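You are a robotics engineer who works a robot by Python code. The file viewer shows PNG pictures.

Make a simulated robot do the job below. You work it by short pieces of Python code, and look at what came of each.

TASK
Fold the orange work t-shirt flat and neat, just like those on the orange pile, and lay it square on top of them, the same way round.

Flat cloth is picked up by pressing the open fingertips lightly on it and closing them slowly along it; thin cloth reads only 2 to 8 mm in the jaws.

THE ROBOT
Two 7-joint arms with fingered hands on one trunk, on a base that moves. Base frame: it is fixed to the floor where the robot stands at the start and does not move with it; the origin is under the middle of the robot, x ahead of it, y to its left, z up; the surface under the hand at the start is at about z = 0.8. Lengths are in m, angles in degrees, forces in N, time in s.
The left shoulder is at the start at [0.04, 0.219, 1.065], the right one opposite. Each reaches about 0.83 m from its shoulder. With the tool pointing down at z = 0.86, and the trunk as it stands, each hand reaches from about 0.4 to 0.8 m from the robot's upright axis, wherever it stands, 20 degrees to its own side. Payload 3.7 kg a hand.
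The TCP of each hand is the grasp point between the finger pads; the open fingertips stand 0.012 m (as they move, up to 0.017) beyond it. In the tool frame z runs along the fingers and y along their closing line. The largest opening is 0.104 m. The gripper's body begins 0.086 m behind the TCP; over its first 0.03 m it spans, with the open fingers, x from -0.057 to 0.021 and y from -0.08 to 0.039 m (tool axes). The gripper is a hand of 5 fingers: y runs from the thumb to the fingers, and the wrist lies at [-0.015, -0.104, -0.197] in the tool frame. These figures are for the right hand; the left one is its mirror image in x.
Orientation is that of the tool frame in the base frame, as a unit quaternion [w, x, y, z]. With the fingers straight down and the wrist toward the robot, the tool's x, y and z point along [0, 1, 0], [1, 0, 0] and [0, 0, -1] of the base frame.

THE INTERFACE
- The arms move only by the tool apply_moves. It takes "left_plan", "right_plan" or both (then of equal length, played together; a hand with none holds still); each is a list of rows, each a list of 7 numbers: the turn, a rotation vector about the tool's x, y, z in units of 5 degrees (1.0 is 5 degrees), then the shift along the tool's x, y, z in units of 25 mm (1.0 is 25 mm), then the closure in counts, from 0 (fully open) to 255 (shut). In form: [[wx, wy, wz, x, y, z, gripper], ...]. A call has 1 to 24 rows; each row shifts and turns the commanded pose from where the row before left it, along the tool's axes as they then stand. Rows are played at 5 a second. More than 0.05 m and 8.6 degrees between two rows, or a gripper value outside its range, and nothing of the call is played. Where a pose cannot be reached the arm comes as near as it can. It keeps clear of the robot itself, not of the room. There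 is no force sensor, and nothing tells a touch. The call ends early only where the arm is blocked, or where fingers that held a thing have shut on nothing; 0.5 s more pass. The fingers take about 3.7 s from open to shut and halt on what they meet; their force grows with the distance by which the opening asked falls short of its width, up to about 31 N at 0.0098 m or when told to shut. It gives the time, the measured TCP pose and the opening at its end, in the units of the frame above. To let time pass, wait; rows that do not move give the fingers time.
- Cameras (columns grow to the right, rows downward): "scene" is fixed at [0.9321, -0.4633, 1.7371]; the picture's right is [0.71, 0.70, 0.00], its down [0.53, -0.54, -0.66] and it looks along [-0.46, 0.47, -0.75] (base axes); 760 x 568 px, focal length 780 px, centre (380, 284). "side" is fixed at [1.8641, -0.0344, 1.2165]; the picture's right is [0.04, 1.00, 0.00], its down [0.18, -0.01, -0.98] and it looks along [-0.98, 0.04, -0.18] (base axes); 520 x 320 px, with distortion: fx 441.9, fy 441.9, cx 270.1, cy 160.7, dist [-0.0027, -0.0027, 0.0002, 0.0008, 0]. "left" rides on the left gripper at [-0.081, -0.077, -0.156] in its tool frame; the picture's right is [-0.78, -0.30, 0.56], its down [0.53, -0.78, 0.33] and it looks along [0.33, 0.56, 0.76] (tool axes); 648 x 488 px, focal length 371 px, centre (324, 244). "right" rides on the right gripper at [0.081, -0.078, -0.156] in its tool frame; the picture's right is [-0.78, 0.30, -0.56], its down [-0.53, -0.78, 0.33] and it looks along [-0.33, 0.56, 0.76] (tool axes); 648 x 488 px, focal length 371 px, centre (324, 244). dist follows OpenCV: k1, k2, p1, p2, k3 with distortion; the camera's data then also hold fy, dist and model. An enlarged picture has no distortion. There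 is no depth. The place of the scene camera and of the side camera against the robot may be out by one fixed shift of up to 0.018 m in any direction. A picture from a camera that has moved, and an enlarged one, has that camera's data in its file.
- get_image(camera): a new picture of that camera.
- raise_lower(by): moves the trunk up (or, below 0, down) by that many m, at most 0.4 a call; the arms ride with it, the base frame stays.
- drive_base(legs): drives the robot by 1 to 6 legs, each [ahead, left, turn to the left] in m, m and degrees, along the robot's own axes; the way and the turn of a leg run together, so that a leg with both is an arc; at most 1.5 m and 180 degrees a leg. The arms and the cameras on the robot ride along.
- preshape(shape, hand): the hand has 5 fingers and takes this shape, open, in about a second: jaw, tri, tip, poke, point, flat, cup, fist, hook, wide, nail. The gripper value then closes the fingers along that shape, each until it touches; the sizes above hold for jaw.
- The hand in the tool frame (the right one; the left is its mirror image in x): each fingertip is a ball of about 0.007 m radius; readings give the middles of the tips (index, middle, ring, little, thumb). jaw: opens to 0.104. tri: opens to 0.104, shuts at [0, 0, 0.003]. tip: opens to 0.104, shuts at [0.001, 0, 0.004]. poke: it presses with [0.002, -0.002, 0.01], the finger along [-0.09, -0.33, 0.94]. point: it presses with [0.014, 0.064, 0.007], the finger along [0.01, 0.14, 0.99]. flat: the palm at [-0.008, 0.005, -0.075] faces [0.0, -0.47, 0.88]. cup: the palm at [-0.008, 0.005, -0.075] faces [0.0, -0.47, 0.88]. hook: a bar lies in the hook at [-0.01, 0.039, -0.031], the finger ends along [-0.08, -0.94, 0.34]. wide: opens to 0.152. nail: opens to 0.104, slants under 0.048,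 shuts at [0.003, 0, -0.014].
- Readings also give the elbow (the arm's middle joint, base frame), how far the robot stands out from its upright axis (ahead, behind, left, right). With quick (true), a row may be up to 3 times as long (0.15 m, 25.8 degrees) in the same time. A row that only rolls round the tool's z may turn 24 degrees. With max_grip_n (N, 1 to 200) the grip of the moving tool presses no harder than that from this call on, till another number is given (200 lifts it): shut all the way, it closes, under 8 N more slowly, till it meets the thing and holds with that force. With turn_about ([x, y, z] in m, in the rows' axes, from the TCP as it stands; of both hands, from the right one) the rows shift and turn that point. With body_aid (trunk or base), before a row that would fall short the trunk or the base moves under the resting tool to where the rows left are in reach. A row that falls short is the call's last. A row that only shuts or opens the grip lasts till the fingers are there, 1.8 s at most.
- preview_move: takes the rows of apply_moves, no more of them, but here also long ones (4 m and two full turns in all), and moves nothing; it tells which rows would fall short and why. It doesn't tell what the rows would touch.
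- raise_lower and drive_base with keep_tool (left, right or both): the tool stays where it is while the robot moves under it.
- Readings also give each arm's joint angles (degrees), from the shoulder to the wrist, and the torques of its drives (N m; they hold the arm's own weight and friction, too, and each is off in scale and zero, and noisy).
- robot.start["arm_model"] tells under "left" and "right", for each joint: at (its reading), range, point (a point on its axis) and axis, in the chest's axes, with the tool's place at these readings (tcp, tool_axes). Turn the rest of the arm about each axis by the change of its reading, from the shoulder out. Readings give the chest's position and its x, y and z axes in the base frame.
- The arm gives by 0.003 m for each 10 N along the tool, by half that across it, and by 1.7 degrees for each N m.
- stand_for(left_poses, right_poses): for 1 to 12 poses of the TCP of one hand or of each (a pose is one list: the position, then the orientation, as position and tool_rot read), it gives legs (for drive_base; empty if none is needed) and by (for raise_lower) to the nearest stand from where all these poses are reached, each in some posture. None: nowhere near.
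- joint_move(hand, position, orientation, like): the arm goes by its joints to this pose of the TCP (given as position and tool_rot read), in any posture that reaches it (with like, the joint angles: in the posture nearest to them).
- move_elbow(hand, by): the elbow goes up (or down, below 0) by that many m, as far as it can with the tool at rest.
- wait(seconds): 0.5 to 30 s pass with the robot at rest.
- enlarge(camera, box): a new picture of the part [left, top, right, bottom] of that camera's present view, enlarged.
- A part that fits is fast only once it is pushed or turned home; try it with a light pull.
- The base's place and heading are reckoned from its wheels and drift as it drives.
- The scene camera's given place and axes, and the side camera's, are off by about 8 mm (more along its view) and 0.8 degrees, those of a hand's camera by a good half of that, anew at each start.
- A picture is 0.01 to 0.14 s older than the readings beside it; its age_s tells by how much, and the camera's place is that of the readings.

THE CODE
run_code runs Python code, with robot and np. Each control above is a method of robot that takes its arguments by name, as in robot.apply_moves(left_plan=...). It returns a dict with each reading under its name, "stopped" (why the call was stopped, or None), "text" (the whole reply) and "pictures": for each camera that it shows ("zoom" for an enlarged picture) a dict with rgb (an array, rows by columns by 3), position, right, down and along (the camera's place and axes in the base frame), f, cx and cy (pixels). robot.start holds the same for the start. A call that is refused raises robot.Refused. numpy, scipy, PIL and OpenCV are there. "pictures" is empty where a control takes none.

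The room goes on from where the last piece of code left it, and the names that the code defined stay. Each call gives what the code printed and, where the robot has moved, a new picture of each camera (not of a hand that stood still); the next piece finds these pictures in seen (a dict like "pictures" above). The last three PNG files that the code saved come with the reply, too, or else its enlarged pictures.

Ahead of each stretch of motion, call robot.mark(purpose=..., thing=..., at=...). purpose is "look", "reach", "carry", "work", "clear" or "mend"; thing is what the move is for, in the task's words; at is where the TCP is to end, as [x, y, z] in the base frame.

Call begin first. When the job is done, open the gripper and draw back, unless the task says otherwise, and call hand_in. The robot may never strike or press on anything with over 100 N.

Request:
begin()

```text
The code runs in /workdir/runs/start0.
t: 0.0
left_position: [0.5218, 0.2447, 1.0621]
left_tool_rot: [0.001, 0.71, 0.705, 0.001]
left_finger_gap: 0.1037
left_shape: jaw
left_fingertips: [[-0.0064, 0.0582, 0.0021], [0.0105, 0.0595, 0.0038], [0.028, 0.0599, -0.0004], [0.0425, 0.0568, -0.0189], [0.0003, -0.0597, 0.0023]]
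left_joint angles: [81.5, 40.0, -37.1, 99.5, 58.1, -111.4, 36.9]
left_joint torques: [13.49, 1.19, 5.57, 0.61, -0.57, 0.6, 0.1]
left_elbow: [0.29, 0.4139, 1.0439]
right_position: [0.4125, -0.1833, 1.0391]
right_tool_rot: [-0.002, 0.705, 0.71, -0.004]
right_finger_gap: 0.1037
right_shape: jaw
right_fingertips: [[0.0054, 0.0583, 0.0034], [-0.0113, 0.0596, 0.0043], [-0.0277, 0.059, 0.0001], [-0.0427, 0.0576, -0.0185], [-0.0006, -0.0595, 0.0024]]
right_joint angles: [87.6, 45.6, -47.3, 124.6, -106.0, 114.2, -114.9]
right_joint torques: [10.74, 0.75, 6.29, -1.55, -0.76, -0.43, 0.01]
right_elbow: [0.2729, -0.4351, 1.069]
trunk travel left (down, up): [-0.302, 0.169]
robot x, y, heading: [-0.0007, 0.0027, -0.1]
stands out: [0.6, 0.4, 0.5, 0.51]
chest position: [0.002, 0.0002, 1.0642]
chest axes: [[1.0, 0.0, -0.0018], [0.0, 1.0, -0.0001], [0.0018, 0.0001, 1.0]]
at 0 s; pictures: scene, right, left, side
```

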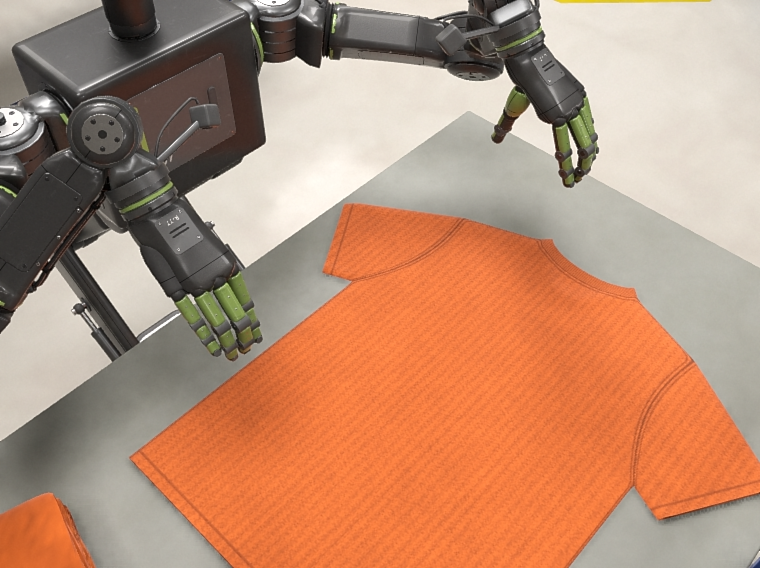

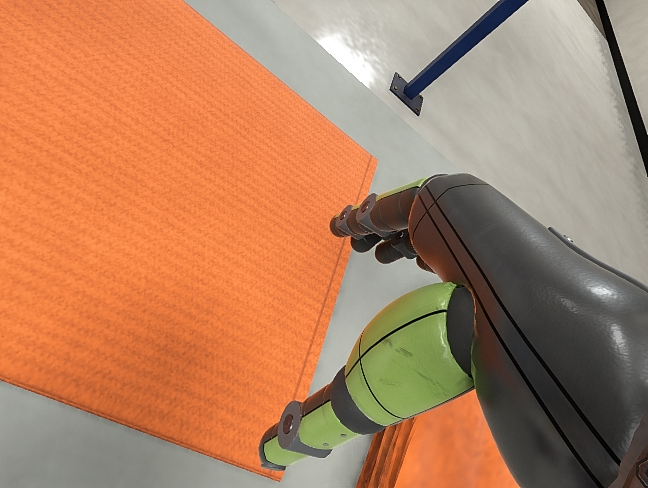

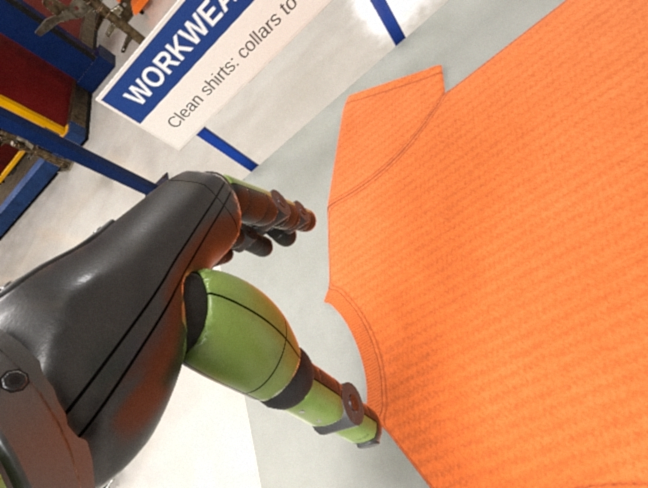

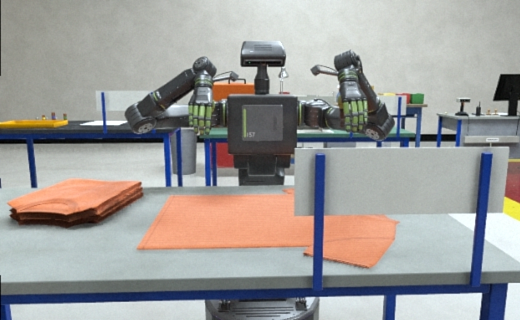

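```python
import numpy as np, cv2
from PIL import Image
S=robot.start
print(S.keys())
for k,v in S['pictures'].items():
    print(k,{a:(b if a!='rgb' else b.shape) for a,b in v.items()})
print(S['arm_model'])
a=robot.enlarge(camera='side',box=[0,160,160,250])
b=robot.enlarge(camera='left',box=[80,0,340,170])
c=robot.enlarge(camera='scene',box=[0,440,170,568])
```

```text
dict_keys(['stopped', 'text', 't', 'left_position', 'left_tool_rot', 'left_finger_gap', 'left_shape', 'left_fingertips', 'left_joint angles', 'left_joint torques', 'left_elbow', 'right_position', 'right_tool_rot', 'right_finger_gap', 'right_shape', 'right_fingertips', 'right_joint angles', 'right_joint torques', 'right_elbow', 'trunk travel left (down, up)', 'robot x, y, heading', 'stands out', 'chest position', 'chest axes', 'pictures', 'arm_model'])
scene {'position': array([ 0.9321, -0.4633,  1.7371]), 'right': array([0.7146, 0.6995, 0.    ]), 'down': array([ 0.5258, -0.5372, -0.6595]), 'along': array([-0.4613,  0.4713, -0.7517]), 'f': 780.3, 'cx': 380.0, 'cy': 284.0, 'age_s': 0.05, 'rgb': (568, 760, 3)}
right {'position': array([ 0.3359, -0.1027,  1.1956]), 'right': array([ 0.3056, -0.7727,  0.5565]), 'down': array([-0.7753, -0.5412, -0.3257]), 'along': array([ 0.5527, -0.3319, -0.7644]), 'f': 371.3, 'cx': 324.0, 'cy': 244.0, 'age_s': 0.049, 'rgb': (488, 648, 3)}
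left {'position': array([0.4438, 0.1634, 1.2177]), 'right': array([-0.2992, -0.7742, -0.5577]), 'down': array([-0.7731,  0.5393, -0.3339]), 'along': array([ 0.5592,  0.3313, -0.76  ]), 'f': 371.3, 'cx': 324.0, 'cy': 244.0, 'age_s': 0.053, 'rgb': (488, 648, 3)}
side {'position': array([ 1.8641, -0.0344,  1.2165]), 'right': array([0.0403, 0.9992, 0.    ]), 'down': array([ 0.1816, -0.0073, -0.9834]), 'along': array([-0.9826,  0.0396, -0.1817]), 'f': 441.9, 'cx': 270.1, 'cy': 160.7, 'fy': 441.9, 'dist': array([-0.0027, -0.0027,  0.0002,  0.0008,  0.    ]), 'model': 'radial', 'age_s': 0.041, 'rgb': (320, 520, 3)}
{'left': {'at': [81.49, 39.99, -37.06, 99.52, 58.1, -111.42, 36.94], 'range': [[-66.0, 170.0], [-23.0, 147.0], [-147.0, 147.0], [2.0, 144.0], [-164.0, 164.0], [-115.0, 115.0], [-172.0, 172.0]], 'point': [[0.0381, 0.1505, 0.0007], [0.0381, 0.219, 0.0007], [0.1102, 0.2802, -0.01], [0.2885, 0.4137, -0.0202], [0.3396, 0.3722, 0.0495], [0.4127, 0.2603, 0.197], [0.446, 0.2601, 0.1533]], 'axis': [[0.0, -1.0, -0.0001], [0.1462, -0.0001, 0.9893], [-0.7579, -0.6426, 0.1119], [0.4192, -0.6113, -0.6713], [-0.3675, 0.5618, -0.7411], [-0.4833, -0.7962, -0.3639], [-0.6055, 0.0039, 0.7958]], 'slides': [False, False, False, False, False, False, False], 'tcp': [0.518, 0.2446, 0.0003], 'tool_axes': [[0.0064, 1.0, 0.0], [1.0, -0.0064, 0.0046], [0.0046, 0.0, -1.0]]}, 'right': {'at': [87.58, 45.59, -47.3, 124.64, -105.97, 114.23, -114.88], 'range': [[-66.0, 170.0], [-23.0, 147.0], [-147.0, 147.0], [2.0, 144.0], [-164.0, 164.0], [-115.0, 115.0], [-172.0, 172.0]], 'point': [[0.0381, -0.1507, 0.0006], [0.0381, -0.2192, 0.0006], [0.1046, -0.2872, -0.0021], [0.2709, -0.4356, 0.0048], [0.294, -0.3638, 0.0639], [0.3053, -0.1987, 0.1746], [0.3382, -0.1986, 0.1305]], 'axis': [[0.0, -1.0, -0.0001],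 [-0.0404, 0.0001, -0.9992], [0.6992, -0.7144, -0.0284], [-0.4543, -0.4746, 0.7539], [0.0568, 0.8291, 0.5562], [-0.7297, 0.4147, -0.5437], [0.5981, 0.0016, -0.8014]], 'slides': [False, False, False, False, False, False, False], 'tcp': [0.4088, -0.1836, -0.0232], 'tool_axes': [[-0.0062, 1.0, -0.0026], [1.0, 0.0062, -0.0046], [-0.0046, -0.0026, -1.0]]}}
at 0 s; pictures: 002_zoom.png, 003_zoom.png, 004_zoom.png
```

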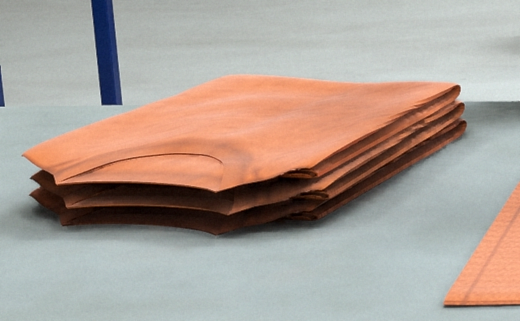

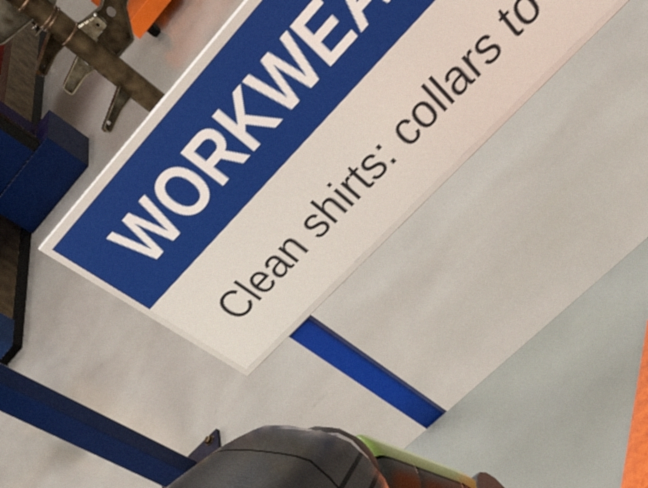

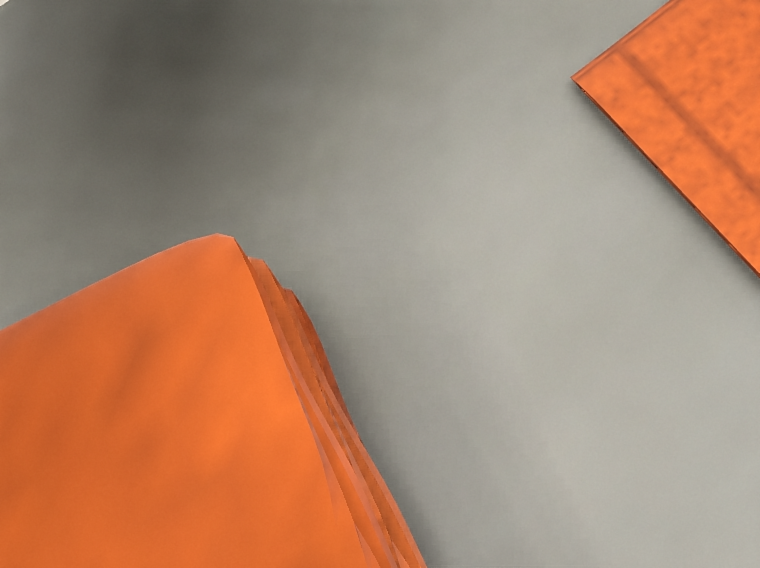

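```python
def ray(c,u,v):
    d=np.array(c['along'])+np.array(c['right'])*(u-c['cx'])/c['f']+np.array(c['down'])*(v-c['cy'])/c.get('fy',c['f'])
    return d/np.linalg.norm(d)
def hit(c,u,v,z=0.8):
    d=ray(c,u,v);p=np.array(c['position']);return p+d*(z-p[2])/d[2]
def proj(c,P):
    P=np.asarray(P,float)-np.array(c['position'])
    z=P@np.array(c['along'])
    return np.stack([c['cx']+c['f']*(P@np.array(c['right']))/z,c['cy']+c.get('fy',c['f'])*(P@np.array(c['down']))/z],-1)
def tri(obs):
    A=np.zeros((3,3));b=np.zeros(3)
    for c,u,v in obs:
        d=ray(c,u,v);M=np.eye(3)-np.outer(d,d);A+=M;b+=M@np.array(c['position'])
    P=np.linalg.solve(A,b)
    return P,[np.round(proj(c,P)-[u,v],1) for c,u,v in obs]
def ortho(c,z=0.8,xr=(0.1,1.2),yr=(-1.0,0.6),res=0.0015,grid=True):
    # picture: up = +x, left = +y
    xs=np.arange(xr[1],xr[0],-res);ys=np.arange(yr[1],yr[0],-res)
    X,Y=np.meshgrid(xs,ys,indexing='ij')
    P=np.stack([X,Y,np.full_like(X,z)],-1)
    uv=proj(c,P).astype(np.float32)
    dep=(P-np.array(c['position']))@np.array(c['along'])
    uv[dep<0.02]=-10
    im=cv2.remap(np.ascontiguousarray(c['rgb']),uv[...,0],uv[...,1],cv2.INTER_LINEAR)
    if grid:
        for x in np.arange(np.ceil(xr[0]*10)/10,xr[1],0.1):
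            r=int(round((xr[1]-x)/res));cv2.line(im,(0,r),(im.shape[1],r),(0,255,255),1);cv2.putText(im,'%.1f'%x,(2,r-2),0,0.4,(0,0,255),1)
        for y in np.arange(np.ceil(yr[0]*10)/10,yr[1],0.1):
            q=int(round((yr[1]-y)/res));cv2.line(im,(q,0),(q,im.shape[0]),(0,255,255),1);cv2.putText(im,'%.1f'%y,(q+2,12),0,0.4,(0,0,255),1)
    return im
def save(im,n): Image.fromarray(im).save(n)
P0=S['pictures']
save(ortho(P0['scene']),'o1.png');save(ortho(P0['right']),'o2.png');save(ortho(P0['left']),'o3.png')
sc,rt,lf,sd=P0['scene'],P0['right'],P0['left'],P0['side']
print('hem near',tri([(sc,129,458),(rt,282,481),(sd,168,196)]))
print('hem far',tri([(rt,378,160),(sd,137,249)]))
print('sleeve far low',tri([(sc,657,520),(lf,442,66),(sd,304,254)]))
print('armpit far',tri([(sc,634,486),(lf,445,94)]))
print('neck far',tri([(sc,634,289),(lf,326,301)]))
print('shoulder far',tri([(sc,694,362),(lf,329,205)]))
```

```text
hem near (array([ 0.34246294, -0.33018515,  0.80924922]), [array([2.9, 0.2]), array([5.1, 4.8]), array([0.8, 0.5])])
hem far (array([ 0.83172247, -0.31331118,  0.80679016]), [array([2.7, 0.7]), array([1.8, 0.9])])
sleeve far low (array([0.88347446, 0.07895255, 0.81064733]), [array([-1.1, -0.5]), array([-4.7,  2.3]), array([-2.6,  0.1])])
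armpit far (array([0.8373975 , 0.09566505, 0.81071298]), [array([-2.6,  0.9]), array([-2.6, -0.1])])
neck far (array([0.65925301, 0.36712497, 0.82591303]), [array([-3.5,  2.4]), array([-4.8, -0.3])])
shoulder far (array([0.79449884, 0.31274532, 0.82033748]), [array([-3.9,  2.5]), array([-4.3, -0.3])])
at 0 s; pictures: o1.png, o2.png, o3.png
```

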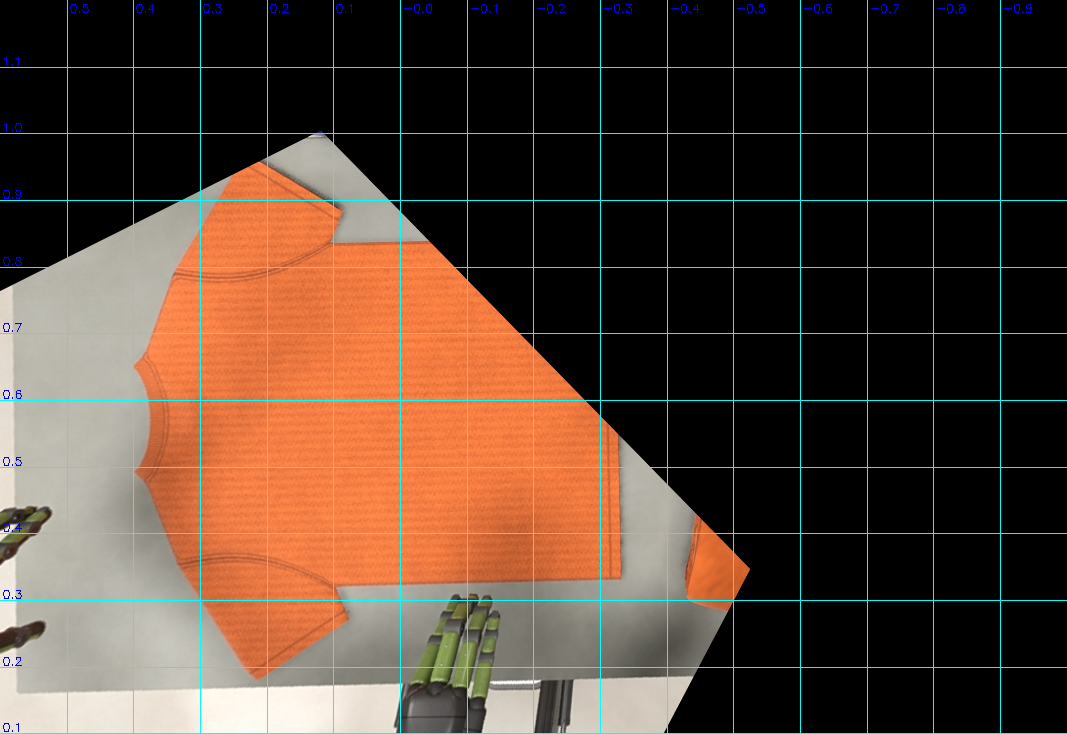

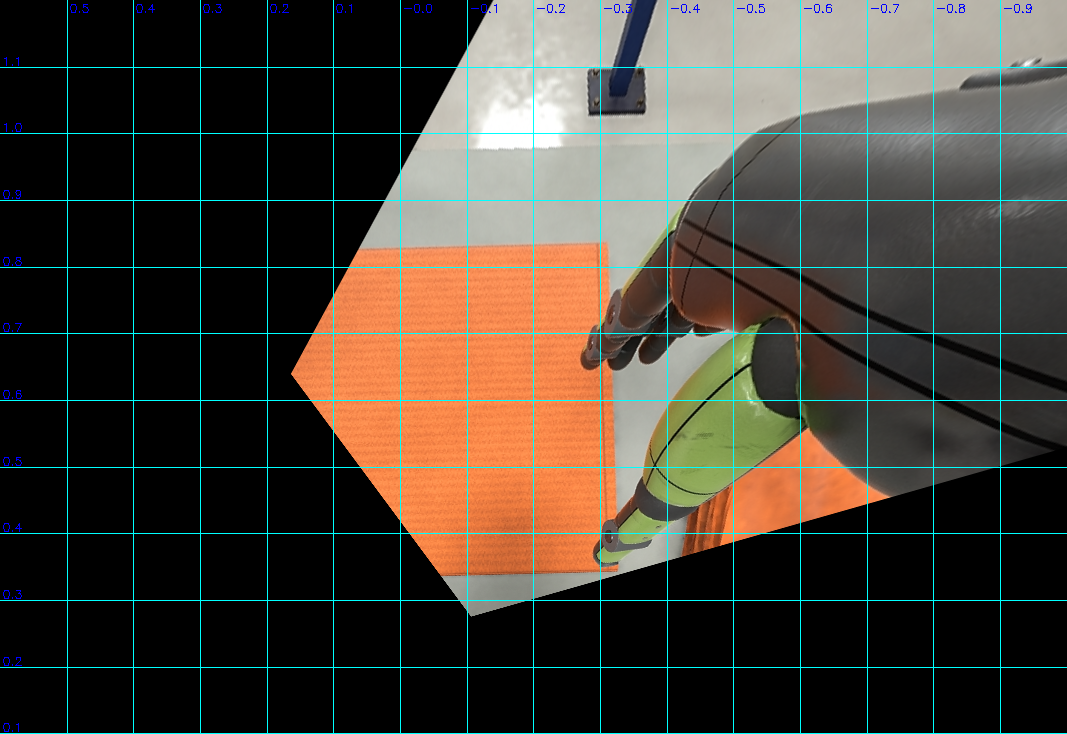

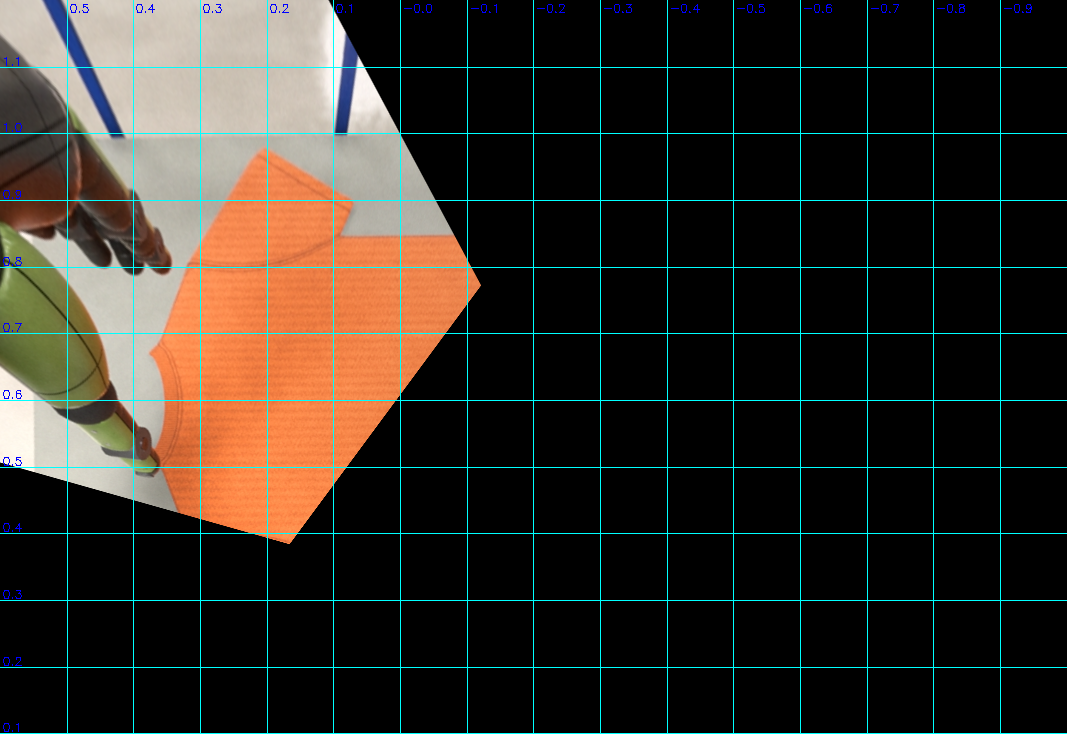

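```python
z1=robot.enlarge(camera='side',box=[0,180,86,233])['pictures']['zoom']
z2=robot.enlarge(camera='side',box=[66,175,152,228])['pictures']['zoom']
z3=robot.enlarge(camera='right',box=[340,370,500,488])['pictures']['zoom']
for i,z in enumerate((z1,z2,z3)):
    im=cv2.resize(z['rgb'],None,fx=2,fy=2,interpolation=cv2.INTER_CUBIC)
    im=(255*(im/255.)**0.7).astype(np.uint8)
    save(im,f'z{i}.png')
    print({a:(b if a!='rgb' else b.shape) for a,b in z.items()})
```

```text
{'position': array([ 1.8641, -0.0344,  1.2165]), 'right': array([0.0403, 0.9992, 0.    ]), 'down': array([ 0.1816, -0.0073, -0.9834]), 'along': array([-0.9826,  0.0396, -0.1817]), 'f': 2657.1, 'cx': 1628.8, 'cy': -115.4, 'age_s': 0.041, 'rgb': (321, 520, 3)}
{'position': array([ 1.8641, -0.0344,  1.2165]), 'right': array([0.0403, 0.9992, 0.    ]), 'down': array([ 0.1816, -0.0073, -0.9834]), 'along': array([-0.9826,  0.0396, -0.1817]), 'f': 2662.3, 'cx': 1231.9, 'cy': -85.7, 'age_s': 0.041, 'rgb': (321, 520, 3)}
{'position': array([ 0.3359, -0.1027,  1.1956]), 'right': array([ 0.3056, -0.7727,  0.5565]), 'down': array([-0.7753, -0.5412, -0.3257]), 'along': array([ 0.5527, -0.3319, -0.7644]), 'f': 1503.7, 'cx': -64.8, 'cy': -500.2, 'age_s': 0.049, 'rgb': (488, 648, 3)}
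at 0 s; pictures: z0.png, z1.png, z2.png
```

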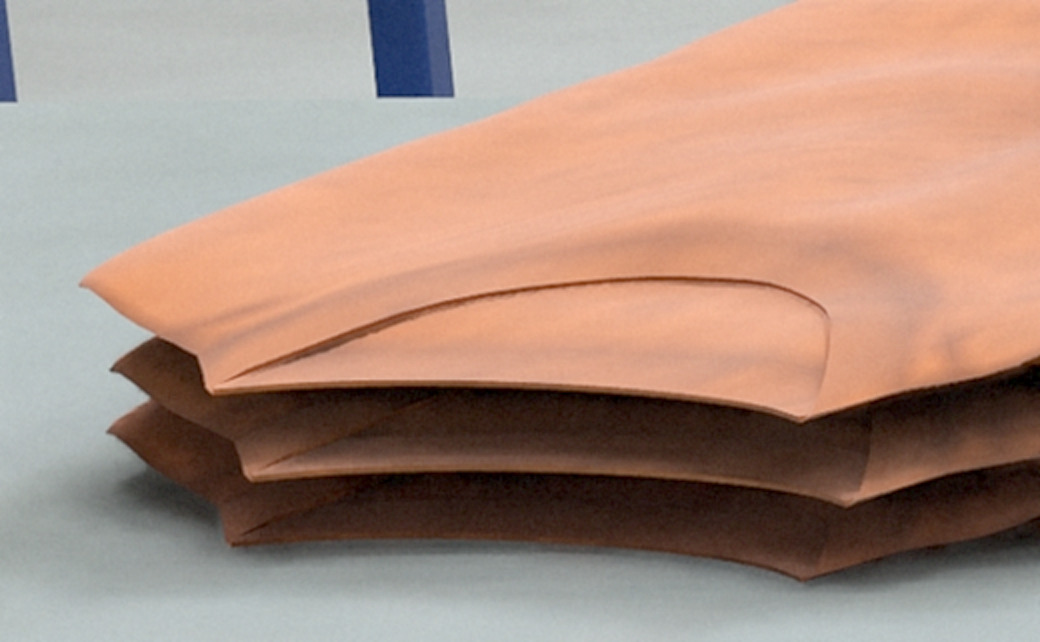

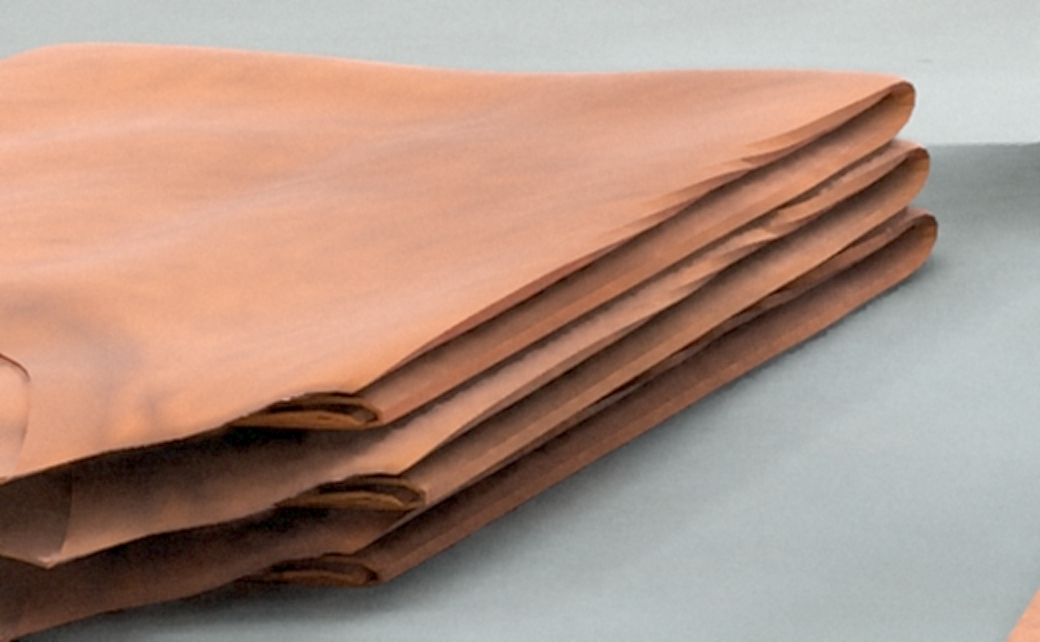

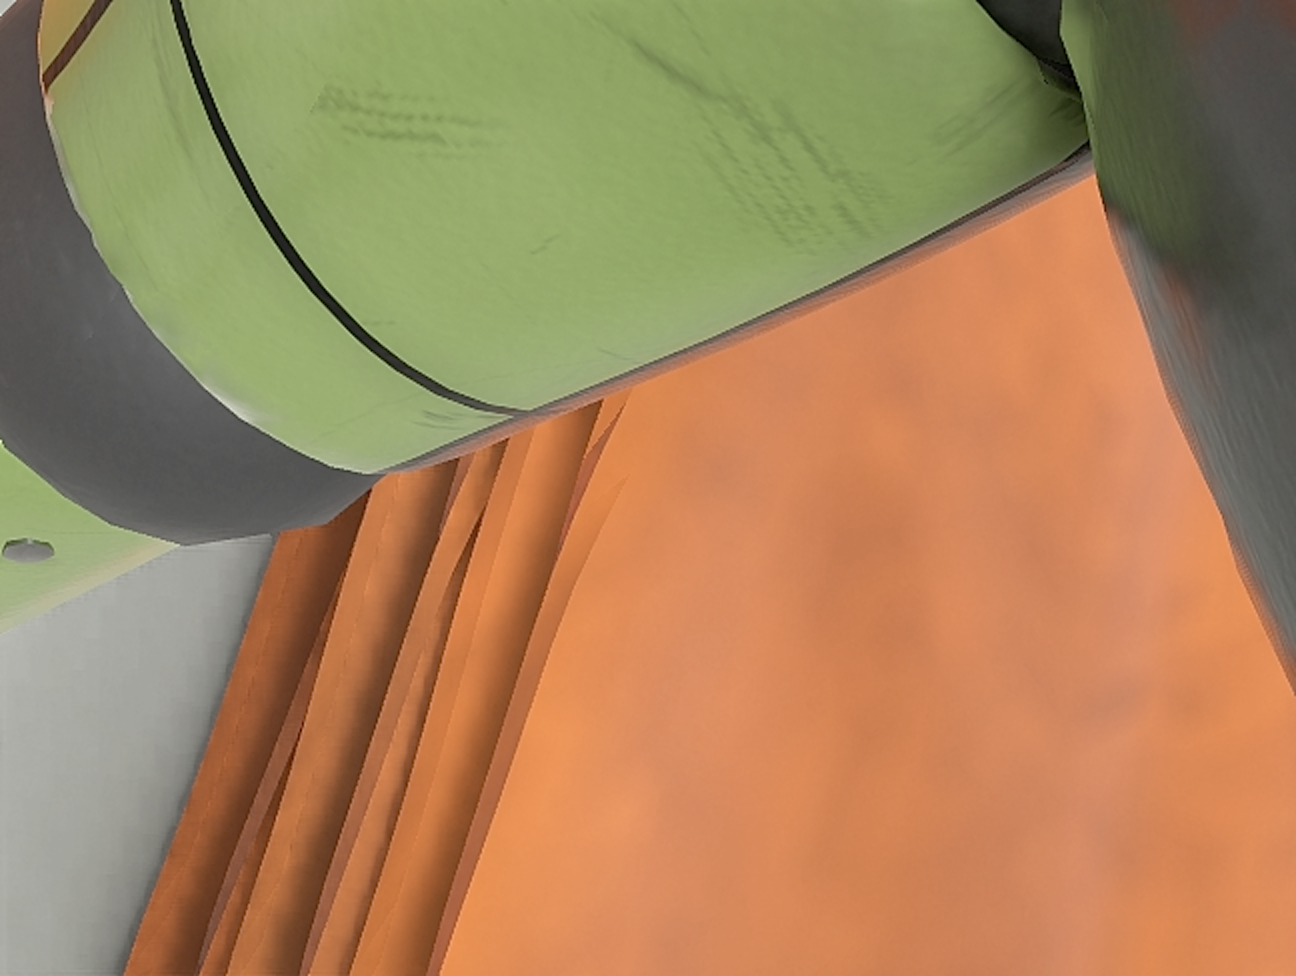

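```python
zs=robot.enlarge(camera='scene',box=[0,440,170,568])['pictures']['zoom']
print('top fold corner',tri([(zs,232,236),(z2,905/2,82/2)]))
print('mid fold corner',tri([(zs,262,259),(z2,918/2,146/2)]))
print('bot fold corner',tri([(zs,291,290),(z2,928/2,216/2)]))
for nm,c,u,v,zz in [('bot neckL',z1,232,545,.81),('bot neckR',z1,805,580,.81),('bot shL',z1,108,432,.815),('bot hemR',z2,380,583,.803),('bot foldR',z2,925,262,.803),
  ('top neckL',z1,212,393,.86),('top neckR',z1,805,421,.86),('top shL',z1,80,284,.865),('top shR',z2,355,393,.865),('top foldR',z2,905,82,.872),('top foldL',z2,60,45,.872),('frontneck',z1,660,278,.865)]:
    print(nm,[np.round(hit(c,u/2,v/2,zz+dz),3) for dz in (-0.005,0.005)])
# shirt in side cam
zz=robot.enlarge(camera='side',box=[125,185,211,260])['pictures']['zoom']
zz2=robot.enlarge(camera='side',box=[290,200,410,275])['pictures']['zoom']
save(ortho(sd,z=0.805,xr=(0.1,1.1),yr=(-1.0,0.6)),'o1.png')
save(ortho(robot.enlarge(camera='side',box=[0,160,160,250])['pictures']['zoom'],z=0.868,xr=(0.2,0.9),yr=(-0.95,-0.3),res=0.001),'o2.png')
```

```text
top fold corner (array([ 0.34664342, -0.42816332,  0.86360395]), [array([  8.8, -12.8]), array([-6.7,  1.9])])
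mid fold corner (array([ 0.34599702, -0.42541331,  0.84443732]), [array([  8.1, -12. ]), array([-6.4,  1.8])])
bot fold corner (array([ 0.34644698, -0.42366729,  0.82356498]), [array([  8.3, -12.4]), array([-6.6,  1.9])])
bot neckL [array([ 0.625, -0.705,  0.805]), array([ 0.656, -0.689,  0.815])]
bot neckR [array([ 0.657, -0.559,  0.805]), array([ 0.686, -0.546,  0.815])]
bot shL [array([ 0.55 , -0.774,  0.81 ]), array([ 0.582, -0.755,  0.82 ])]
bot hemR [array([ 0.596, -0.494,  0.798]), array([ 0.626, -0.483,  0.808])]
bot foldR [array([ 0.298, -0.434,  0.798]), array([ 0.335, -0.424,  0.808])]
top neckL [array([ 0.666, -0.684,  0.855]), array([ 0.7  , -0.666,  0.865])]
top neckR [array([ 0.694, -0.54 ,  0.855]), array([ 0.726, -0.526,  0.865])]
top shL [array([ 0.591, -0.753,  0.86 ]), array([ 0.627, -0.733,  0.87 ])]
top shR [array([ 0.643, -0.479,  0.86 ]), array([ 0.677, -0.467,  0.87 ])]
top foldR [array([ 0.356, -0.422,  0.867]), array([ 0.399, -0.411,  0.877])]
top foldL [array([ 0.298, -0.684,  0.867]), array([ 0.343, -0.665,  0.877])]
frontneck [array([ 0.591, -0.615,  0.86 ]), array([ 0.627, -0.599,  0.87 ])]
at 0 s; pictures: o1.png, o2.png
```

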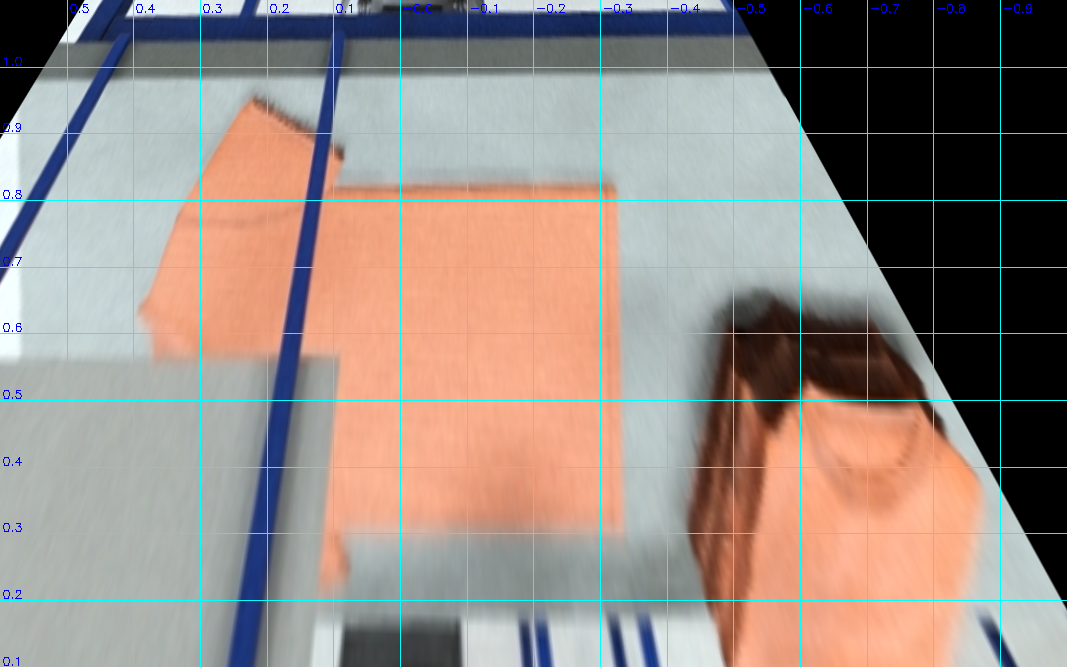

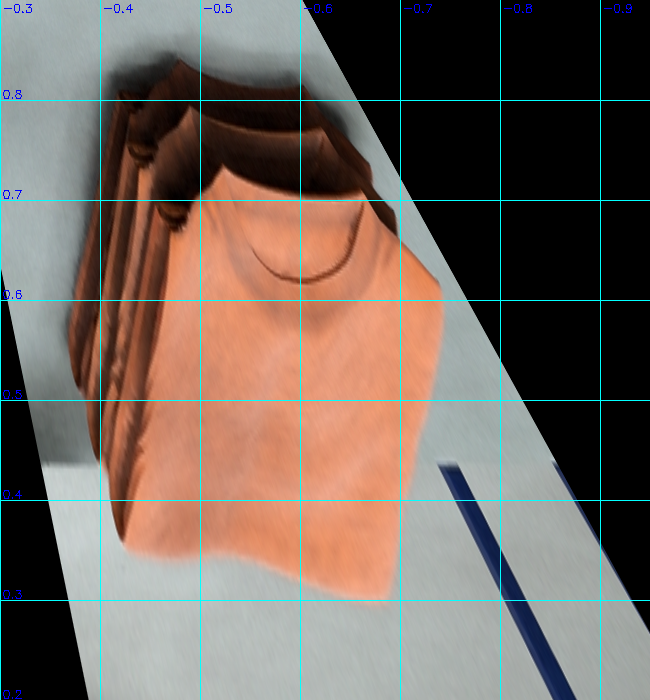

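```python
a=robot.enlarge(camera='scene',box=[0,0,400,400])['pictures']['zoom']
b=robot.enlarge(camera='side',box=[180,20,360,200])['pictures']['zoom']
c=robot.enlarge(camera='side',box=[160,240,360,320])['pictures']['zoom']
for i,z in enumerate((a,b,c)):
    im=cv2.resize(z['rgb'],None,fx=1.7,fy=1.7,interpolation=cv2.INTER_CUBIC)
    im=(255*(im/255.)**0.7).astype(np.uint8)
    save(im,f'z{i}.png')
```

```text
at 0 s; pictures: z0.png, z1.png, z2.png
```

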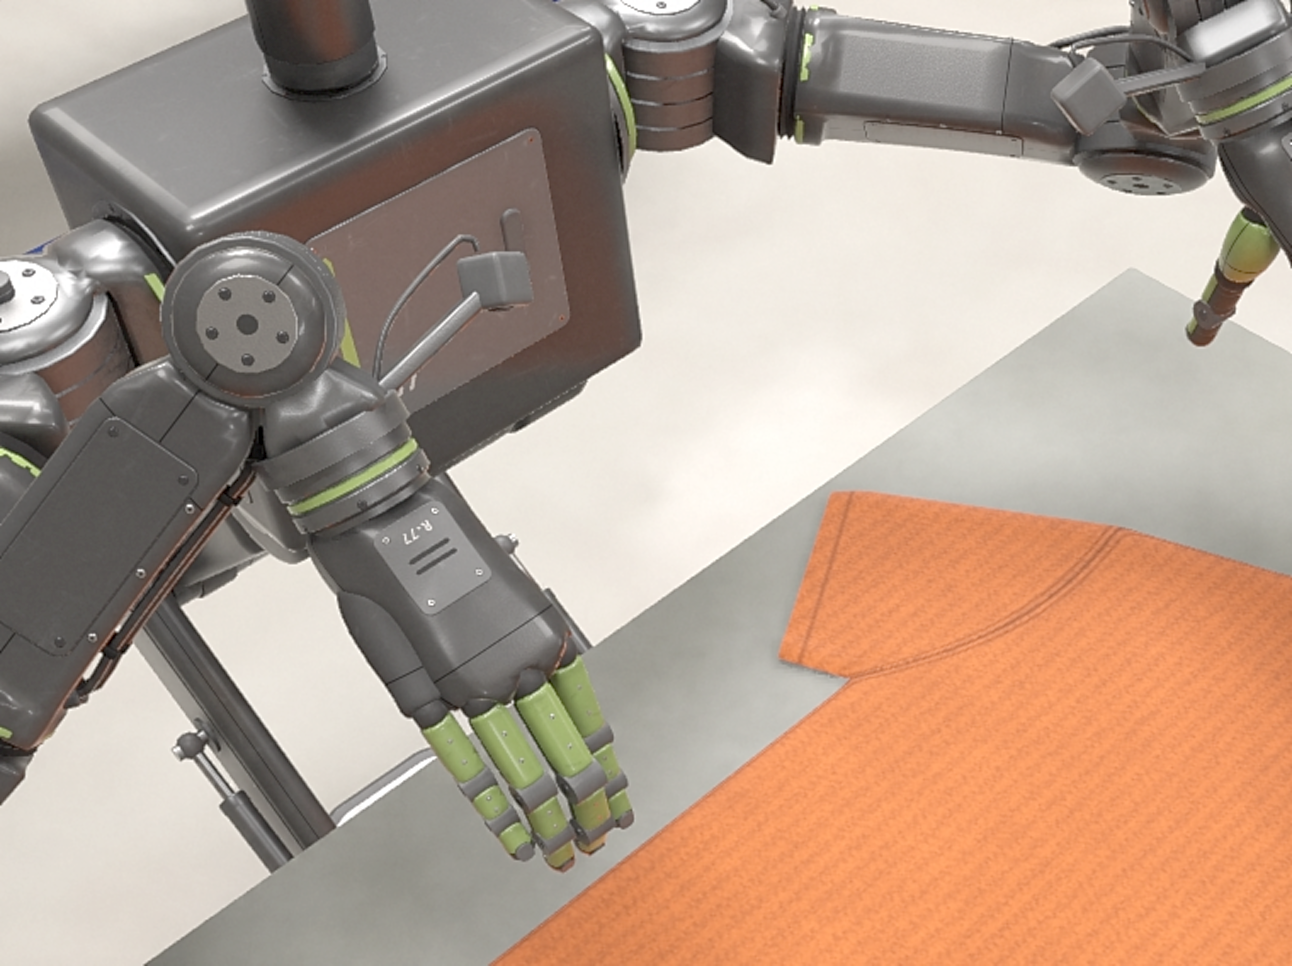

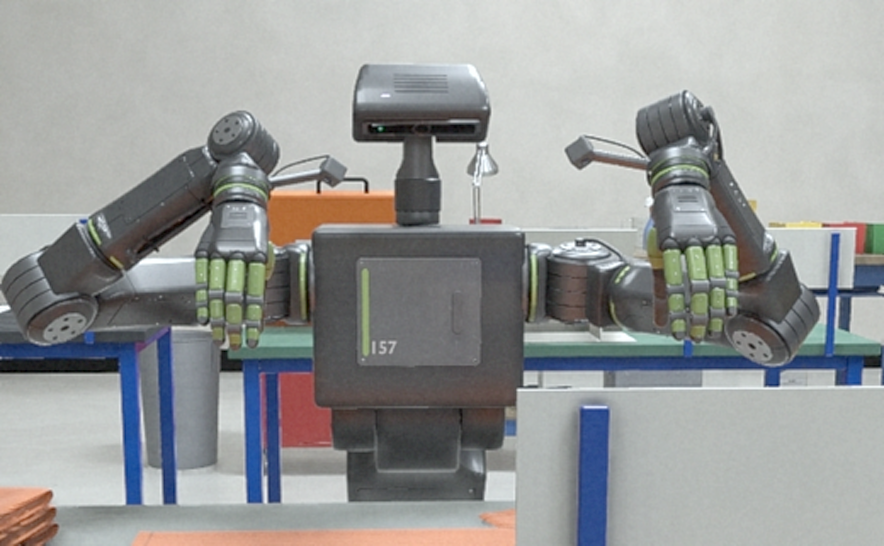

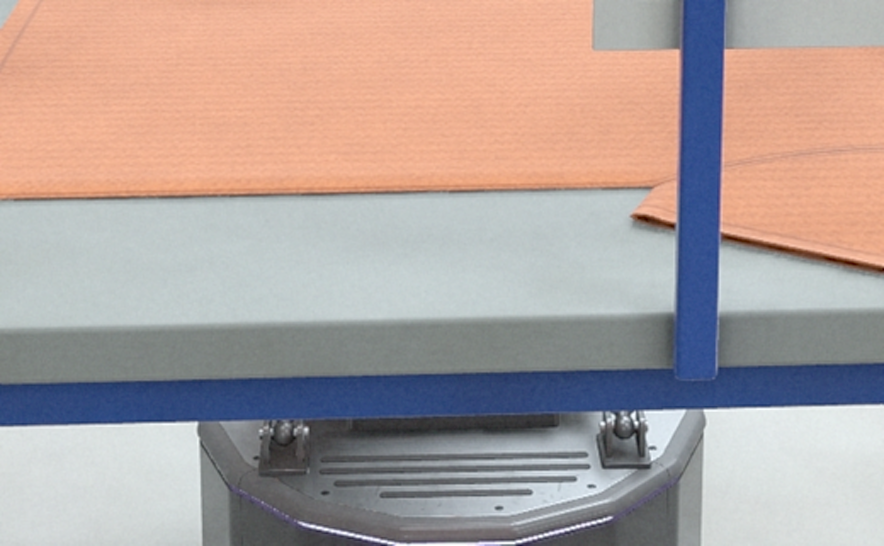

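```python
def hitx(c,u,v,x):
    d=ray(c,u,v);p=np.array(c['position']);return p+d*(x-p[0])/d[0]
def hity(c,u,v,y):
    d=ray(c,u,v);p=np.array(c['position']);return p+d*(y-p[1])/d[1]
k=1.7
print('chest bottom left corner',tri([(a,640/k,345/k),(b,524/k,404/k)]))
print('chest top right corner',tri([(a,190/k,222/k),(b,313/k,230/k)]))
print('waist left',tri([(a,585/k,385/k),(b,503/k,447/k)]))
for x in (0.05,0,-0.1,-0.2):
    print(x,hitx(b,420/k,470/k,x),hitx(b,484/k,498/k,x))
for y in (-0.06,-0.09,-0.12):
    print('link',y,hity(a,180/k,600/k,y),hity(a,330/k,825/k,y),'hip',hity(a,295/k,560/k,y),hity(a,190/k,598/k,y))
from scipy.spatial.transform import Rotation as Rot
from scipy.optimize import least_squares
AM=S['arm_model']
def fk(h,q):
    m=AM[h];R=np.eye(3);t=np.zeros(3);pts=[]
    for i in range(7):
        ax=np.array(m['axis'][i]);ax=ax/np.linalg.norm(ax);p=np.array(m['point'][i])
        pts.append(R@p+t)
        Ri=Rot.from_rotvec(ax*np.radians(q[i]-m['at'][i])).as_matrix()
        t=t+R@(p-Ri@p);R=R@Ri
    return R@np.array(m['tcp'])+t,R@np.array(m['tool_axes']).T,pts
for h in ('left','right'):
    p,R,pts=fk(h,AM[h]['at']);print(p,R.round(2),[np.round(R.T@(x-p),3) for x in pts[-3:]])
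    q=np.array(AM[h]['at']);q[3]=2;pts=fk(h,q)[2];print('max sh-wrist',np.linalg.norm(pts[5]-pts[1]))
```

```text
chest bottom left corner (array([0.06773033, 0.14716588, 0.91269351]), [array([ 1.4, -2.2]), array([-1.1,  0.8])])
chest top right corner (array([ 0.07065015, -0.13258259,  1.15071899]), [array([-0.5,  0.9]), array([ 0.3, -0.3])])
waist left (array([0.0090826 , 0.12971413, 0.84558695]), [array([-1.7,  2.9]), array([ 1.4, -1.1])])
0.05 [0.05       0.0077084  0.81973105] [0.05       0.09686835 0.77898644]
0 [0.         0.00886898 0.80879536] [0.         0.10048635 0.76692775]
-0.1 [-0.1         0.01119016  0.78692396] [-0.1         0.10772236  0.74281036]
-0.2 [-0.2         0.01351133  0.76505257] [-0.2         0.11495836  0.71869297]
link -0.06 [-0.45812079 -0.06        0.42538746] [-0.28705133 -0.06        0.22450711] hip [-0.13812711 -0.06        0.70301976] [-0.42602057 -0.06        0.45148025]
link -0.09 [-0.35470739 -0.09        0.52296092] [-0.19636315 -0.09        0.33702332] hip [-0.05851686 -0.09        0.77994118] [-0.32499499 -0.09        0.54711276]
link -0.12 [-0.25129399 -0.12        0.62053438] [-0.10567498 -0.12        0.44953953] hip [ 0.02109339 -0.12        0.8568626 ] [-0.22396941 -0.12        0.64274527]
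[5.180e-01 2.446e-01 3.000e-04] [[ 0.01  1.    0.  ]
 [ 1.   -0.01  0.  ]
 [ 0.    0.   -1.  ]] [array([ 0.126, -0.179, -0.05 ]), array([ 0.015, -0.104, -0.197]), array([ 0.015, -0.071, -0.153])]
max sh-wrist 0.6106601218569293
[ 0.4088 -0.1836 -0.0232] [[-0.01  1.   -0.  ]
 [ 1.    0.01 -0.  ]
 [-0.   -0.   -1.  ]] [array([-0.18 , -0.116, -0.086]), array([-0.015, -0.105, -0.197]), array([-0.015, -0.071, -0.153])]
max sh-wrist 0.6106575213435907
at 0 s; pictures: none, as the robot has not moved
```

```python
R0=np.array([[0,1,0],[1,0,0],[0,0,-1.]])
def ori(yaw=0,pitch=0,roll=0):
    # yaw about base z; pitch>0: fingers lean toward tool +y (ahead); roll about the closing line
    return Rot.from_euler('z',yaw,degrees=True).as_matrix()@R0@Rot.from_euler('y',roll,degrees=True).as_matrix()@Rot.from_euler('x',-pitch,degrees=True).as_matrix()
def quat(R):
    x,y,z,w=Rot.from_matrix(R).as_quat();return [float(w),float(x),float(y),float(z)]
def q2R(q): return Rot.from_quat([q[1],q[2],q[3],q[0]]).as_matrix()
def pose(p,R): return [float(v) for v in p]+quat(R)
print(ori(0,20).round(2),ori(0,0,20).round(2))
def ik(h,p,R,base=(0,0,0),dz=0,q0=None,w=0.002):
    Rb=Rot.from_euler('z',base[2],degrees=True).as_matrix()
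    pc=Rb.T@(np.array(p)-[base[0],base[1],1.0642+dz])-[0.002,0,0];Rc=Rb.T@R
    lo,hi=np.array(AM[h]['range']).T
    q0=np.clip(np.array(AM[h]['at'] if q0 is None else q0,float),lo+2.1,hi-2.1)
    def f(q):
        a,b,_=fk(h,q)
        return np.r_[(a-pc)*100,Rot.from_matrix(b@Rc.T).as_rotvec()*30,w*(q-q0)]
    r=least_squares(f,q0,bounds=(lo+2,hi-2),max_nfev=60)
    e=f(r.x);el=Rb@fk(h,r.x)[2][3]+[base[0],base[1],1.0642+dz]
    return r.x,np.linalg.norm(e[:3])*10,np.degrees(np.linalg.norm(e[3:6])/30),el
Lp=[pose([0.215,0.195,0.815],ori()),pose([0.44,0.195,1.0],ori()),pose([0.65,0.2,0.83],ori())]
Rp=[pose([0.36,-0.295,0.815],ori()),pose([0.44,-0.295,0.9],ori()),pose([0.52,-0.295,0.83],ori())]
print(robot.stand_for(left_poses=Lp,right_poses=Rp)['text'])
for base,dz in [((-0.08,0,0),0),((-0.08,0,0),0.08),((-0.1,-0.05,0),0.08),((-0.12,0,0),0.05),((-0.15,0,0),0.05)]:
    print(base,dz)
    for h,PP in (('left',Lp),('right',Rp)):
        q=None
        for P in PP:
            q,ep,er,el=ik(h,P[:3],q2R(P[3:]),base,dz,q);print('  ',h,q.round(0),round(ep,1),round(er,1),el.round(2))
```

```text
[[ 0.    0.94  0.34]
 [ 1.    0.    0.  ]
 [ 0.    0.34 -0.94]] [[ 0.    1.    0.  ]
 [ 0.94  0.    0.34]
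 [ 0.34  0.   -0.94]]
legs: [[0.075, 0.0, 0.0]]
by: -0.3
(-0.08, 0, 0) 0
   left [ 40.  55. -49. 142.  42. -98.  67.] 57.8 6.8 [0.09 0.47 0.93]
   left [  75.   38.  -43.  106.   54. -107.   46.] 0.0 0.0 [0.21 0.4  1.01]
   left [ 75.  15. -53.  40.  44. -63.  19.] 0.0 0.0 [0.26 0.29 1.  ]
   right [  57.   74.  -64.  126. -130.   67. -124.] 0.0 0.0 [ 0.05 -0.52  1.02]
   right [  71.   62.  -60.  109. -119.   78. -137.] 0.0 0.0 [ 0.12 -0.49  1.02]
   right [  68.   51.  -64.   88. -125.   67. -144.] 0.0 0.0 [ 0.16 -0.45  0.99]
(-0.08, 0, 0) 0.08
   left [ 17.  57. -52. 142.  14. -84.  68.] 33.7 2.0 [0.02 0.48 0.97]
   left [  60.   38.  -40.  111.   45. -102.   45.] 0.0 0.0 [0.19 0.41 1.03]
   left [ 68.  11. -48.  32.  38. -54.  16.] 0.0 0.0 [0.25 0.27 1.04]
   right [  48.   71.  -69.  121. -143.   58. -119.] 0.0 0.0 [ 0.05 -0.51  1.07]
   right [  62.   63.  -64.  109. -127.   68. -133.] 0.0 0.0 [ 0.1  -0.49  1.08]
   right [  61.   49.  -68.   84. -130.   57. -141.] 0.0 0.0 [ 0.15 -0.45  1.04]
(-0.1, -0.05, 0) 0.08
   left [ 20.  74. -54. 142.  20. -69.  73.] 15.5 1.1 [-0.02  0.47  1.05]
   left [ 65.  48. -46. 106.  52. -91.  42.] 0.0 0.0 [0.15 0.39 1.06]
   left [ 76.   7. -47.   8.  48. -44.  -2.] 5.3 0.6 [0.25 0.19 1.08]
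   right [  49.   61.  -68.  119. -146.   67. -117.] 0.0 0.0 [ 0.07 -0.54  1.04]
   right [  63.   53.  -64.  106. -132.   73. -130.] 0.0 0.0 [ 0.12 -0.51  1.06]
   right [  62.   41.  -67.   81. -135.   61. -139.] 0.0 0.0 [ 0.16 -0.46  1.03]
(-0.12, 0, 0) 0.05
   left [ 29.  57. -52. 142.  25. -89.  68.] 17.6 1.5 [0.02 0.48 0.96]
   left [ 69.  36. -44. 100.  47. -99.  42.] 0.0 0.0 [0.17 0.39 1.03]
   left [ 79.   2. -48.   8.  45. -46.   5.] 14.9 1.7 [0.23 0.22 1.07]
   right [  52.   67.  -65.  115. -136.   62. -126.] 0.0 0.0 [ 0.03 -0.5   1.04]
   right [  66.   57.  -61.   99. -125.   71. -140.] 0.0 0.0 [ 0.1  -0.47  1.05]
   right [  65.   43.  -65.   74. -127.   60. -149.] 0.0 0.0 [ 0.14 -0.42  1.02]
(-0.15, 0, 0) 0.05
   left [ 33.  57. -54. 141.  26. -88.  68.] 0.0 0.0 [-0.    0.48  0.97]
   left [ 72.  33. -46.  92.  47. -95.  39.] 0.0 0.0 [0.15 0.38 1.04]
   left [ 80.   3. -59.   8.  55. -43.   6.] 37.4 4.1 [0.2  0.22 1.07]
   right [  54.   63.  -64.  108. -134.   62. -131.] 0.0 0.0 [ 0.02 -0.49  1.03]
   right [  68.   52.  -61.   91. -125.   71. -144.] 0.0 0.0 [ 0.09 -0.46  1.04]
   right [  67.   38.  -64.   63. -126.   58. -155.] 0.0 0.0 [ 0.13 -0.4   1.02]
at 0 s; pictures: scene, side
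```

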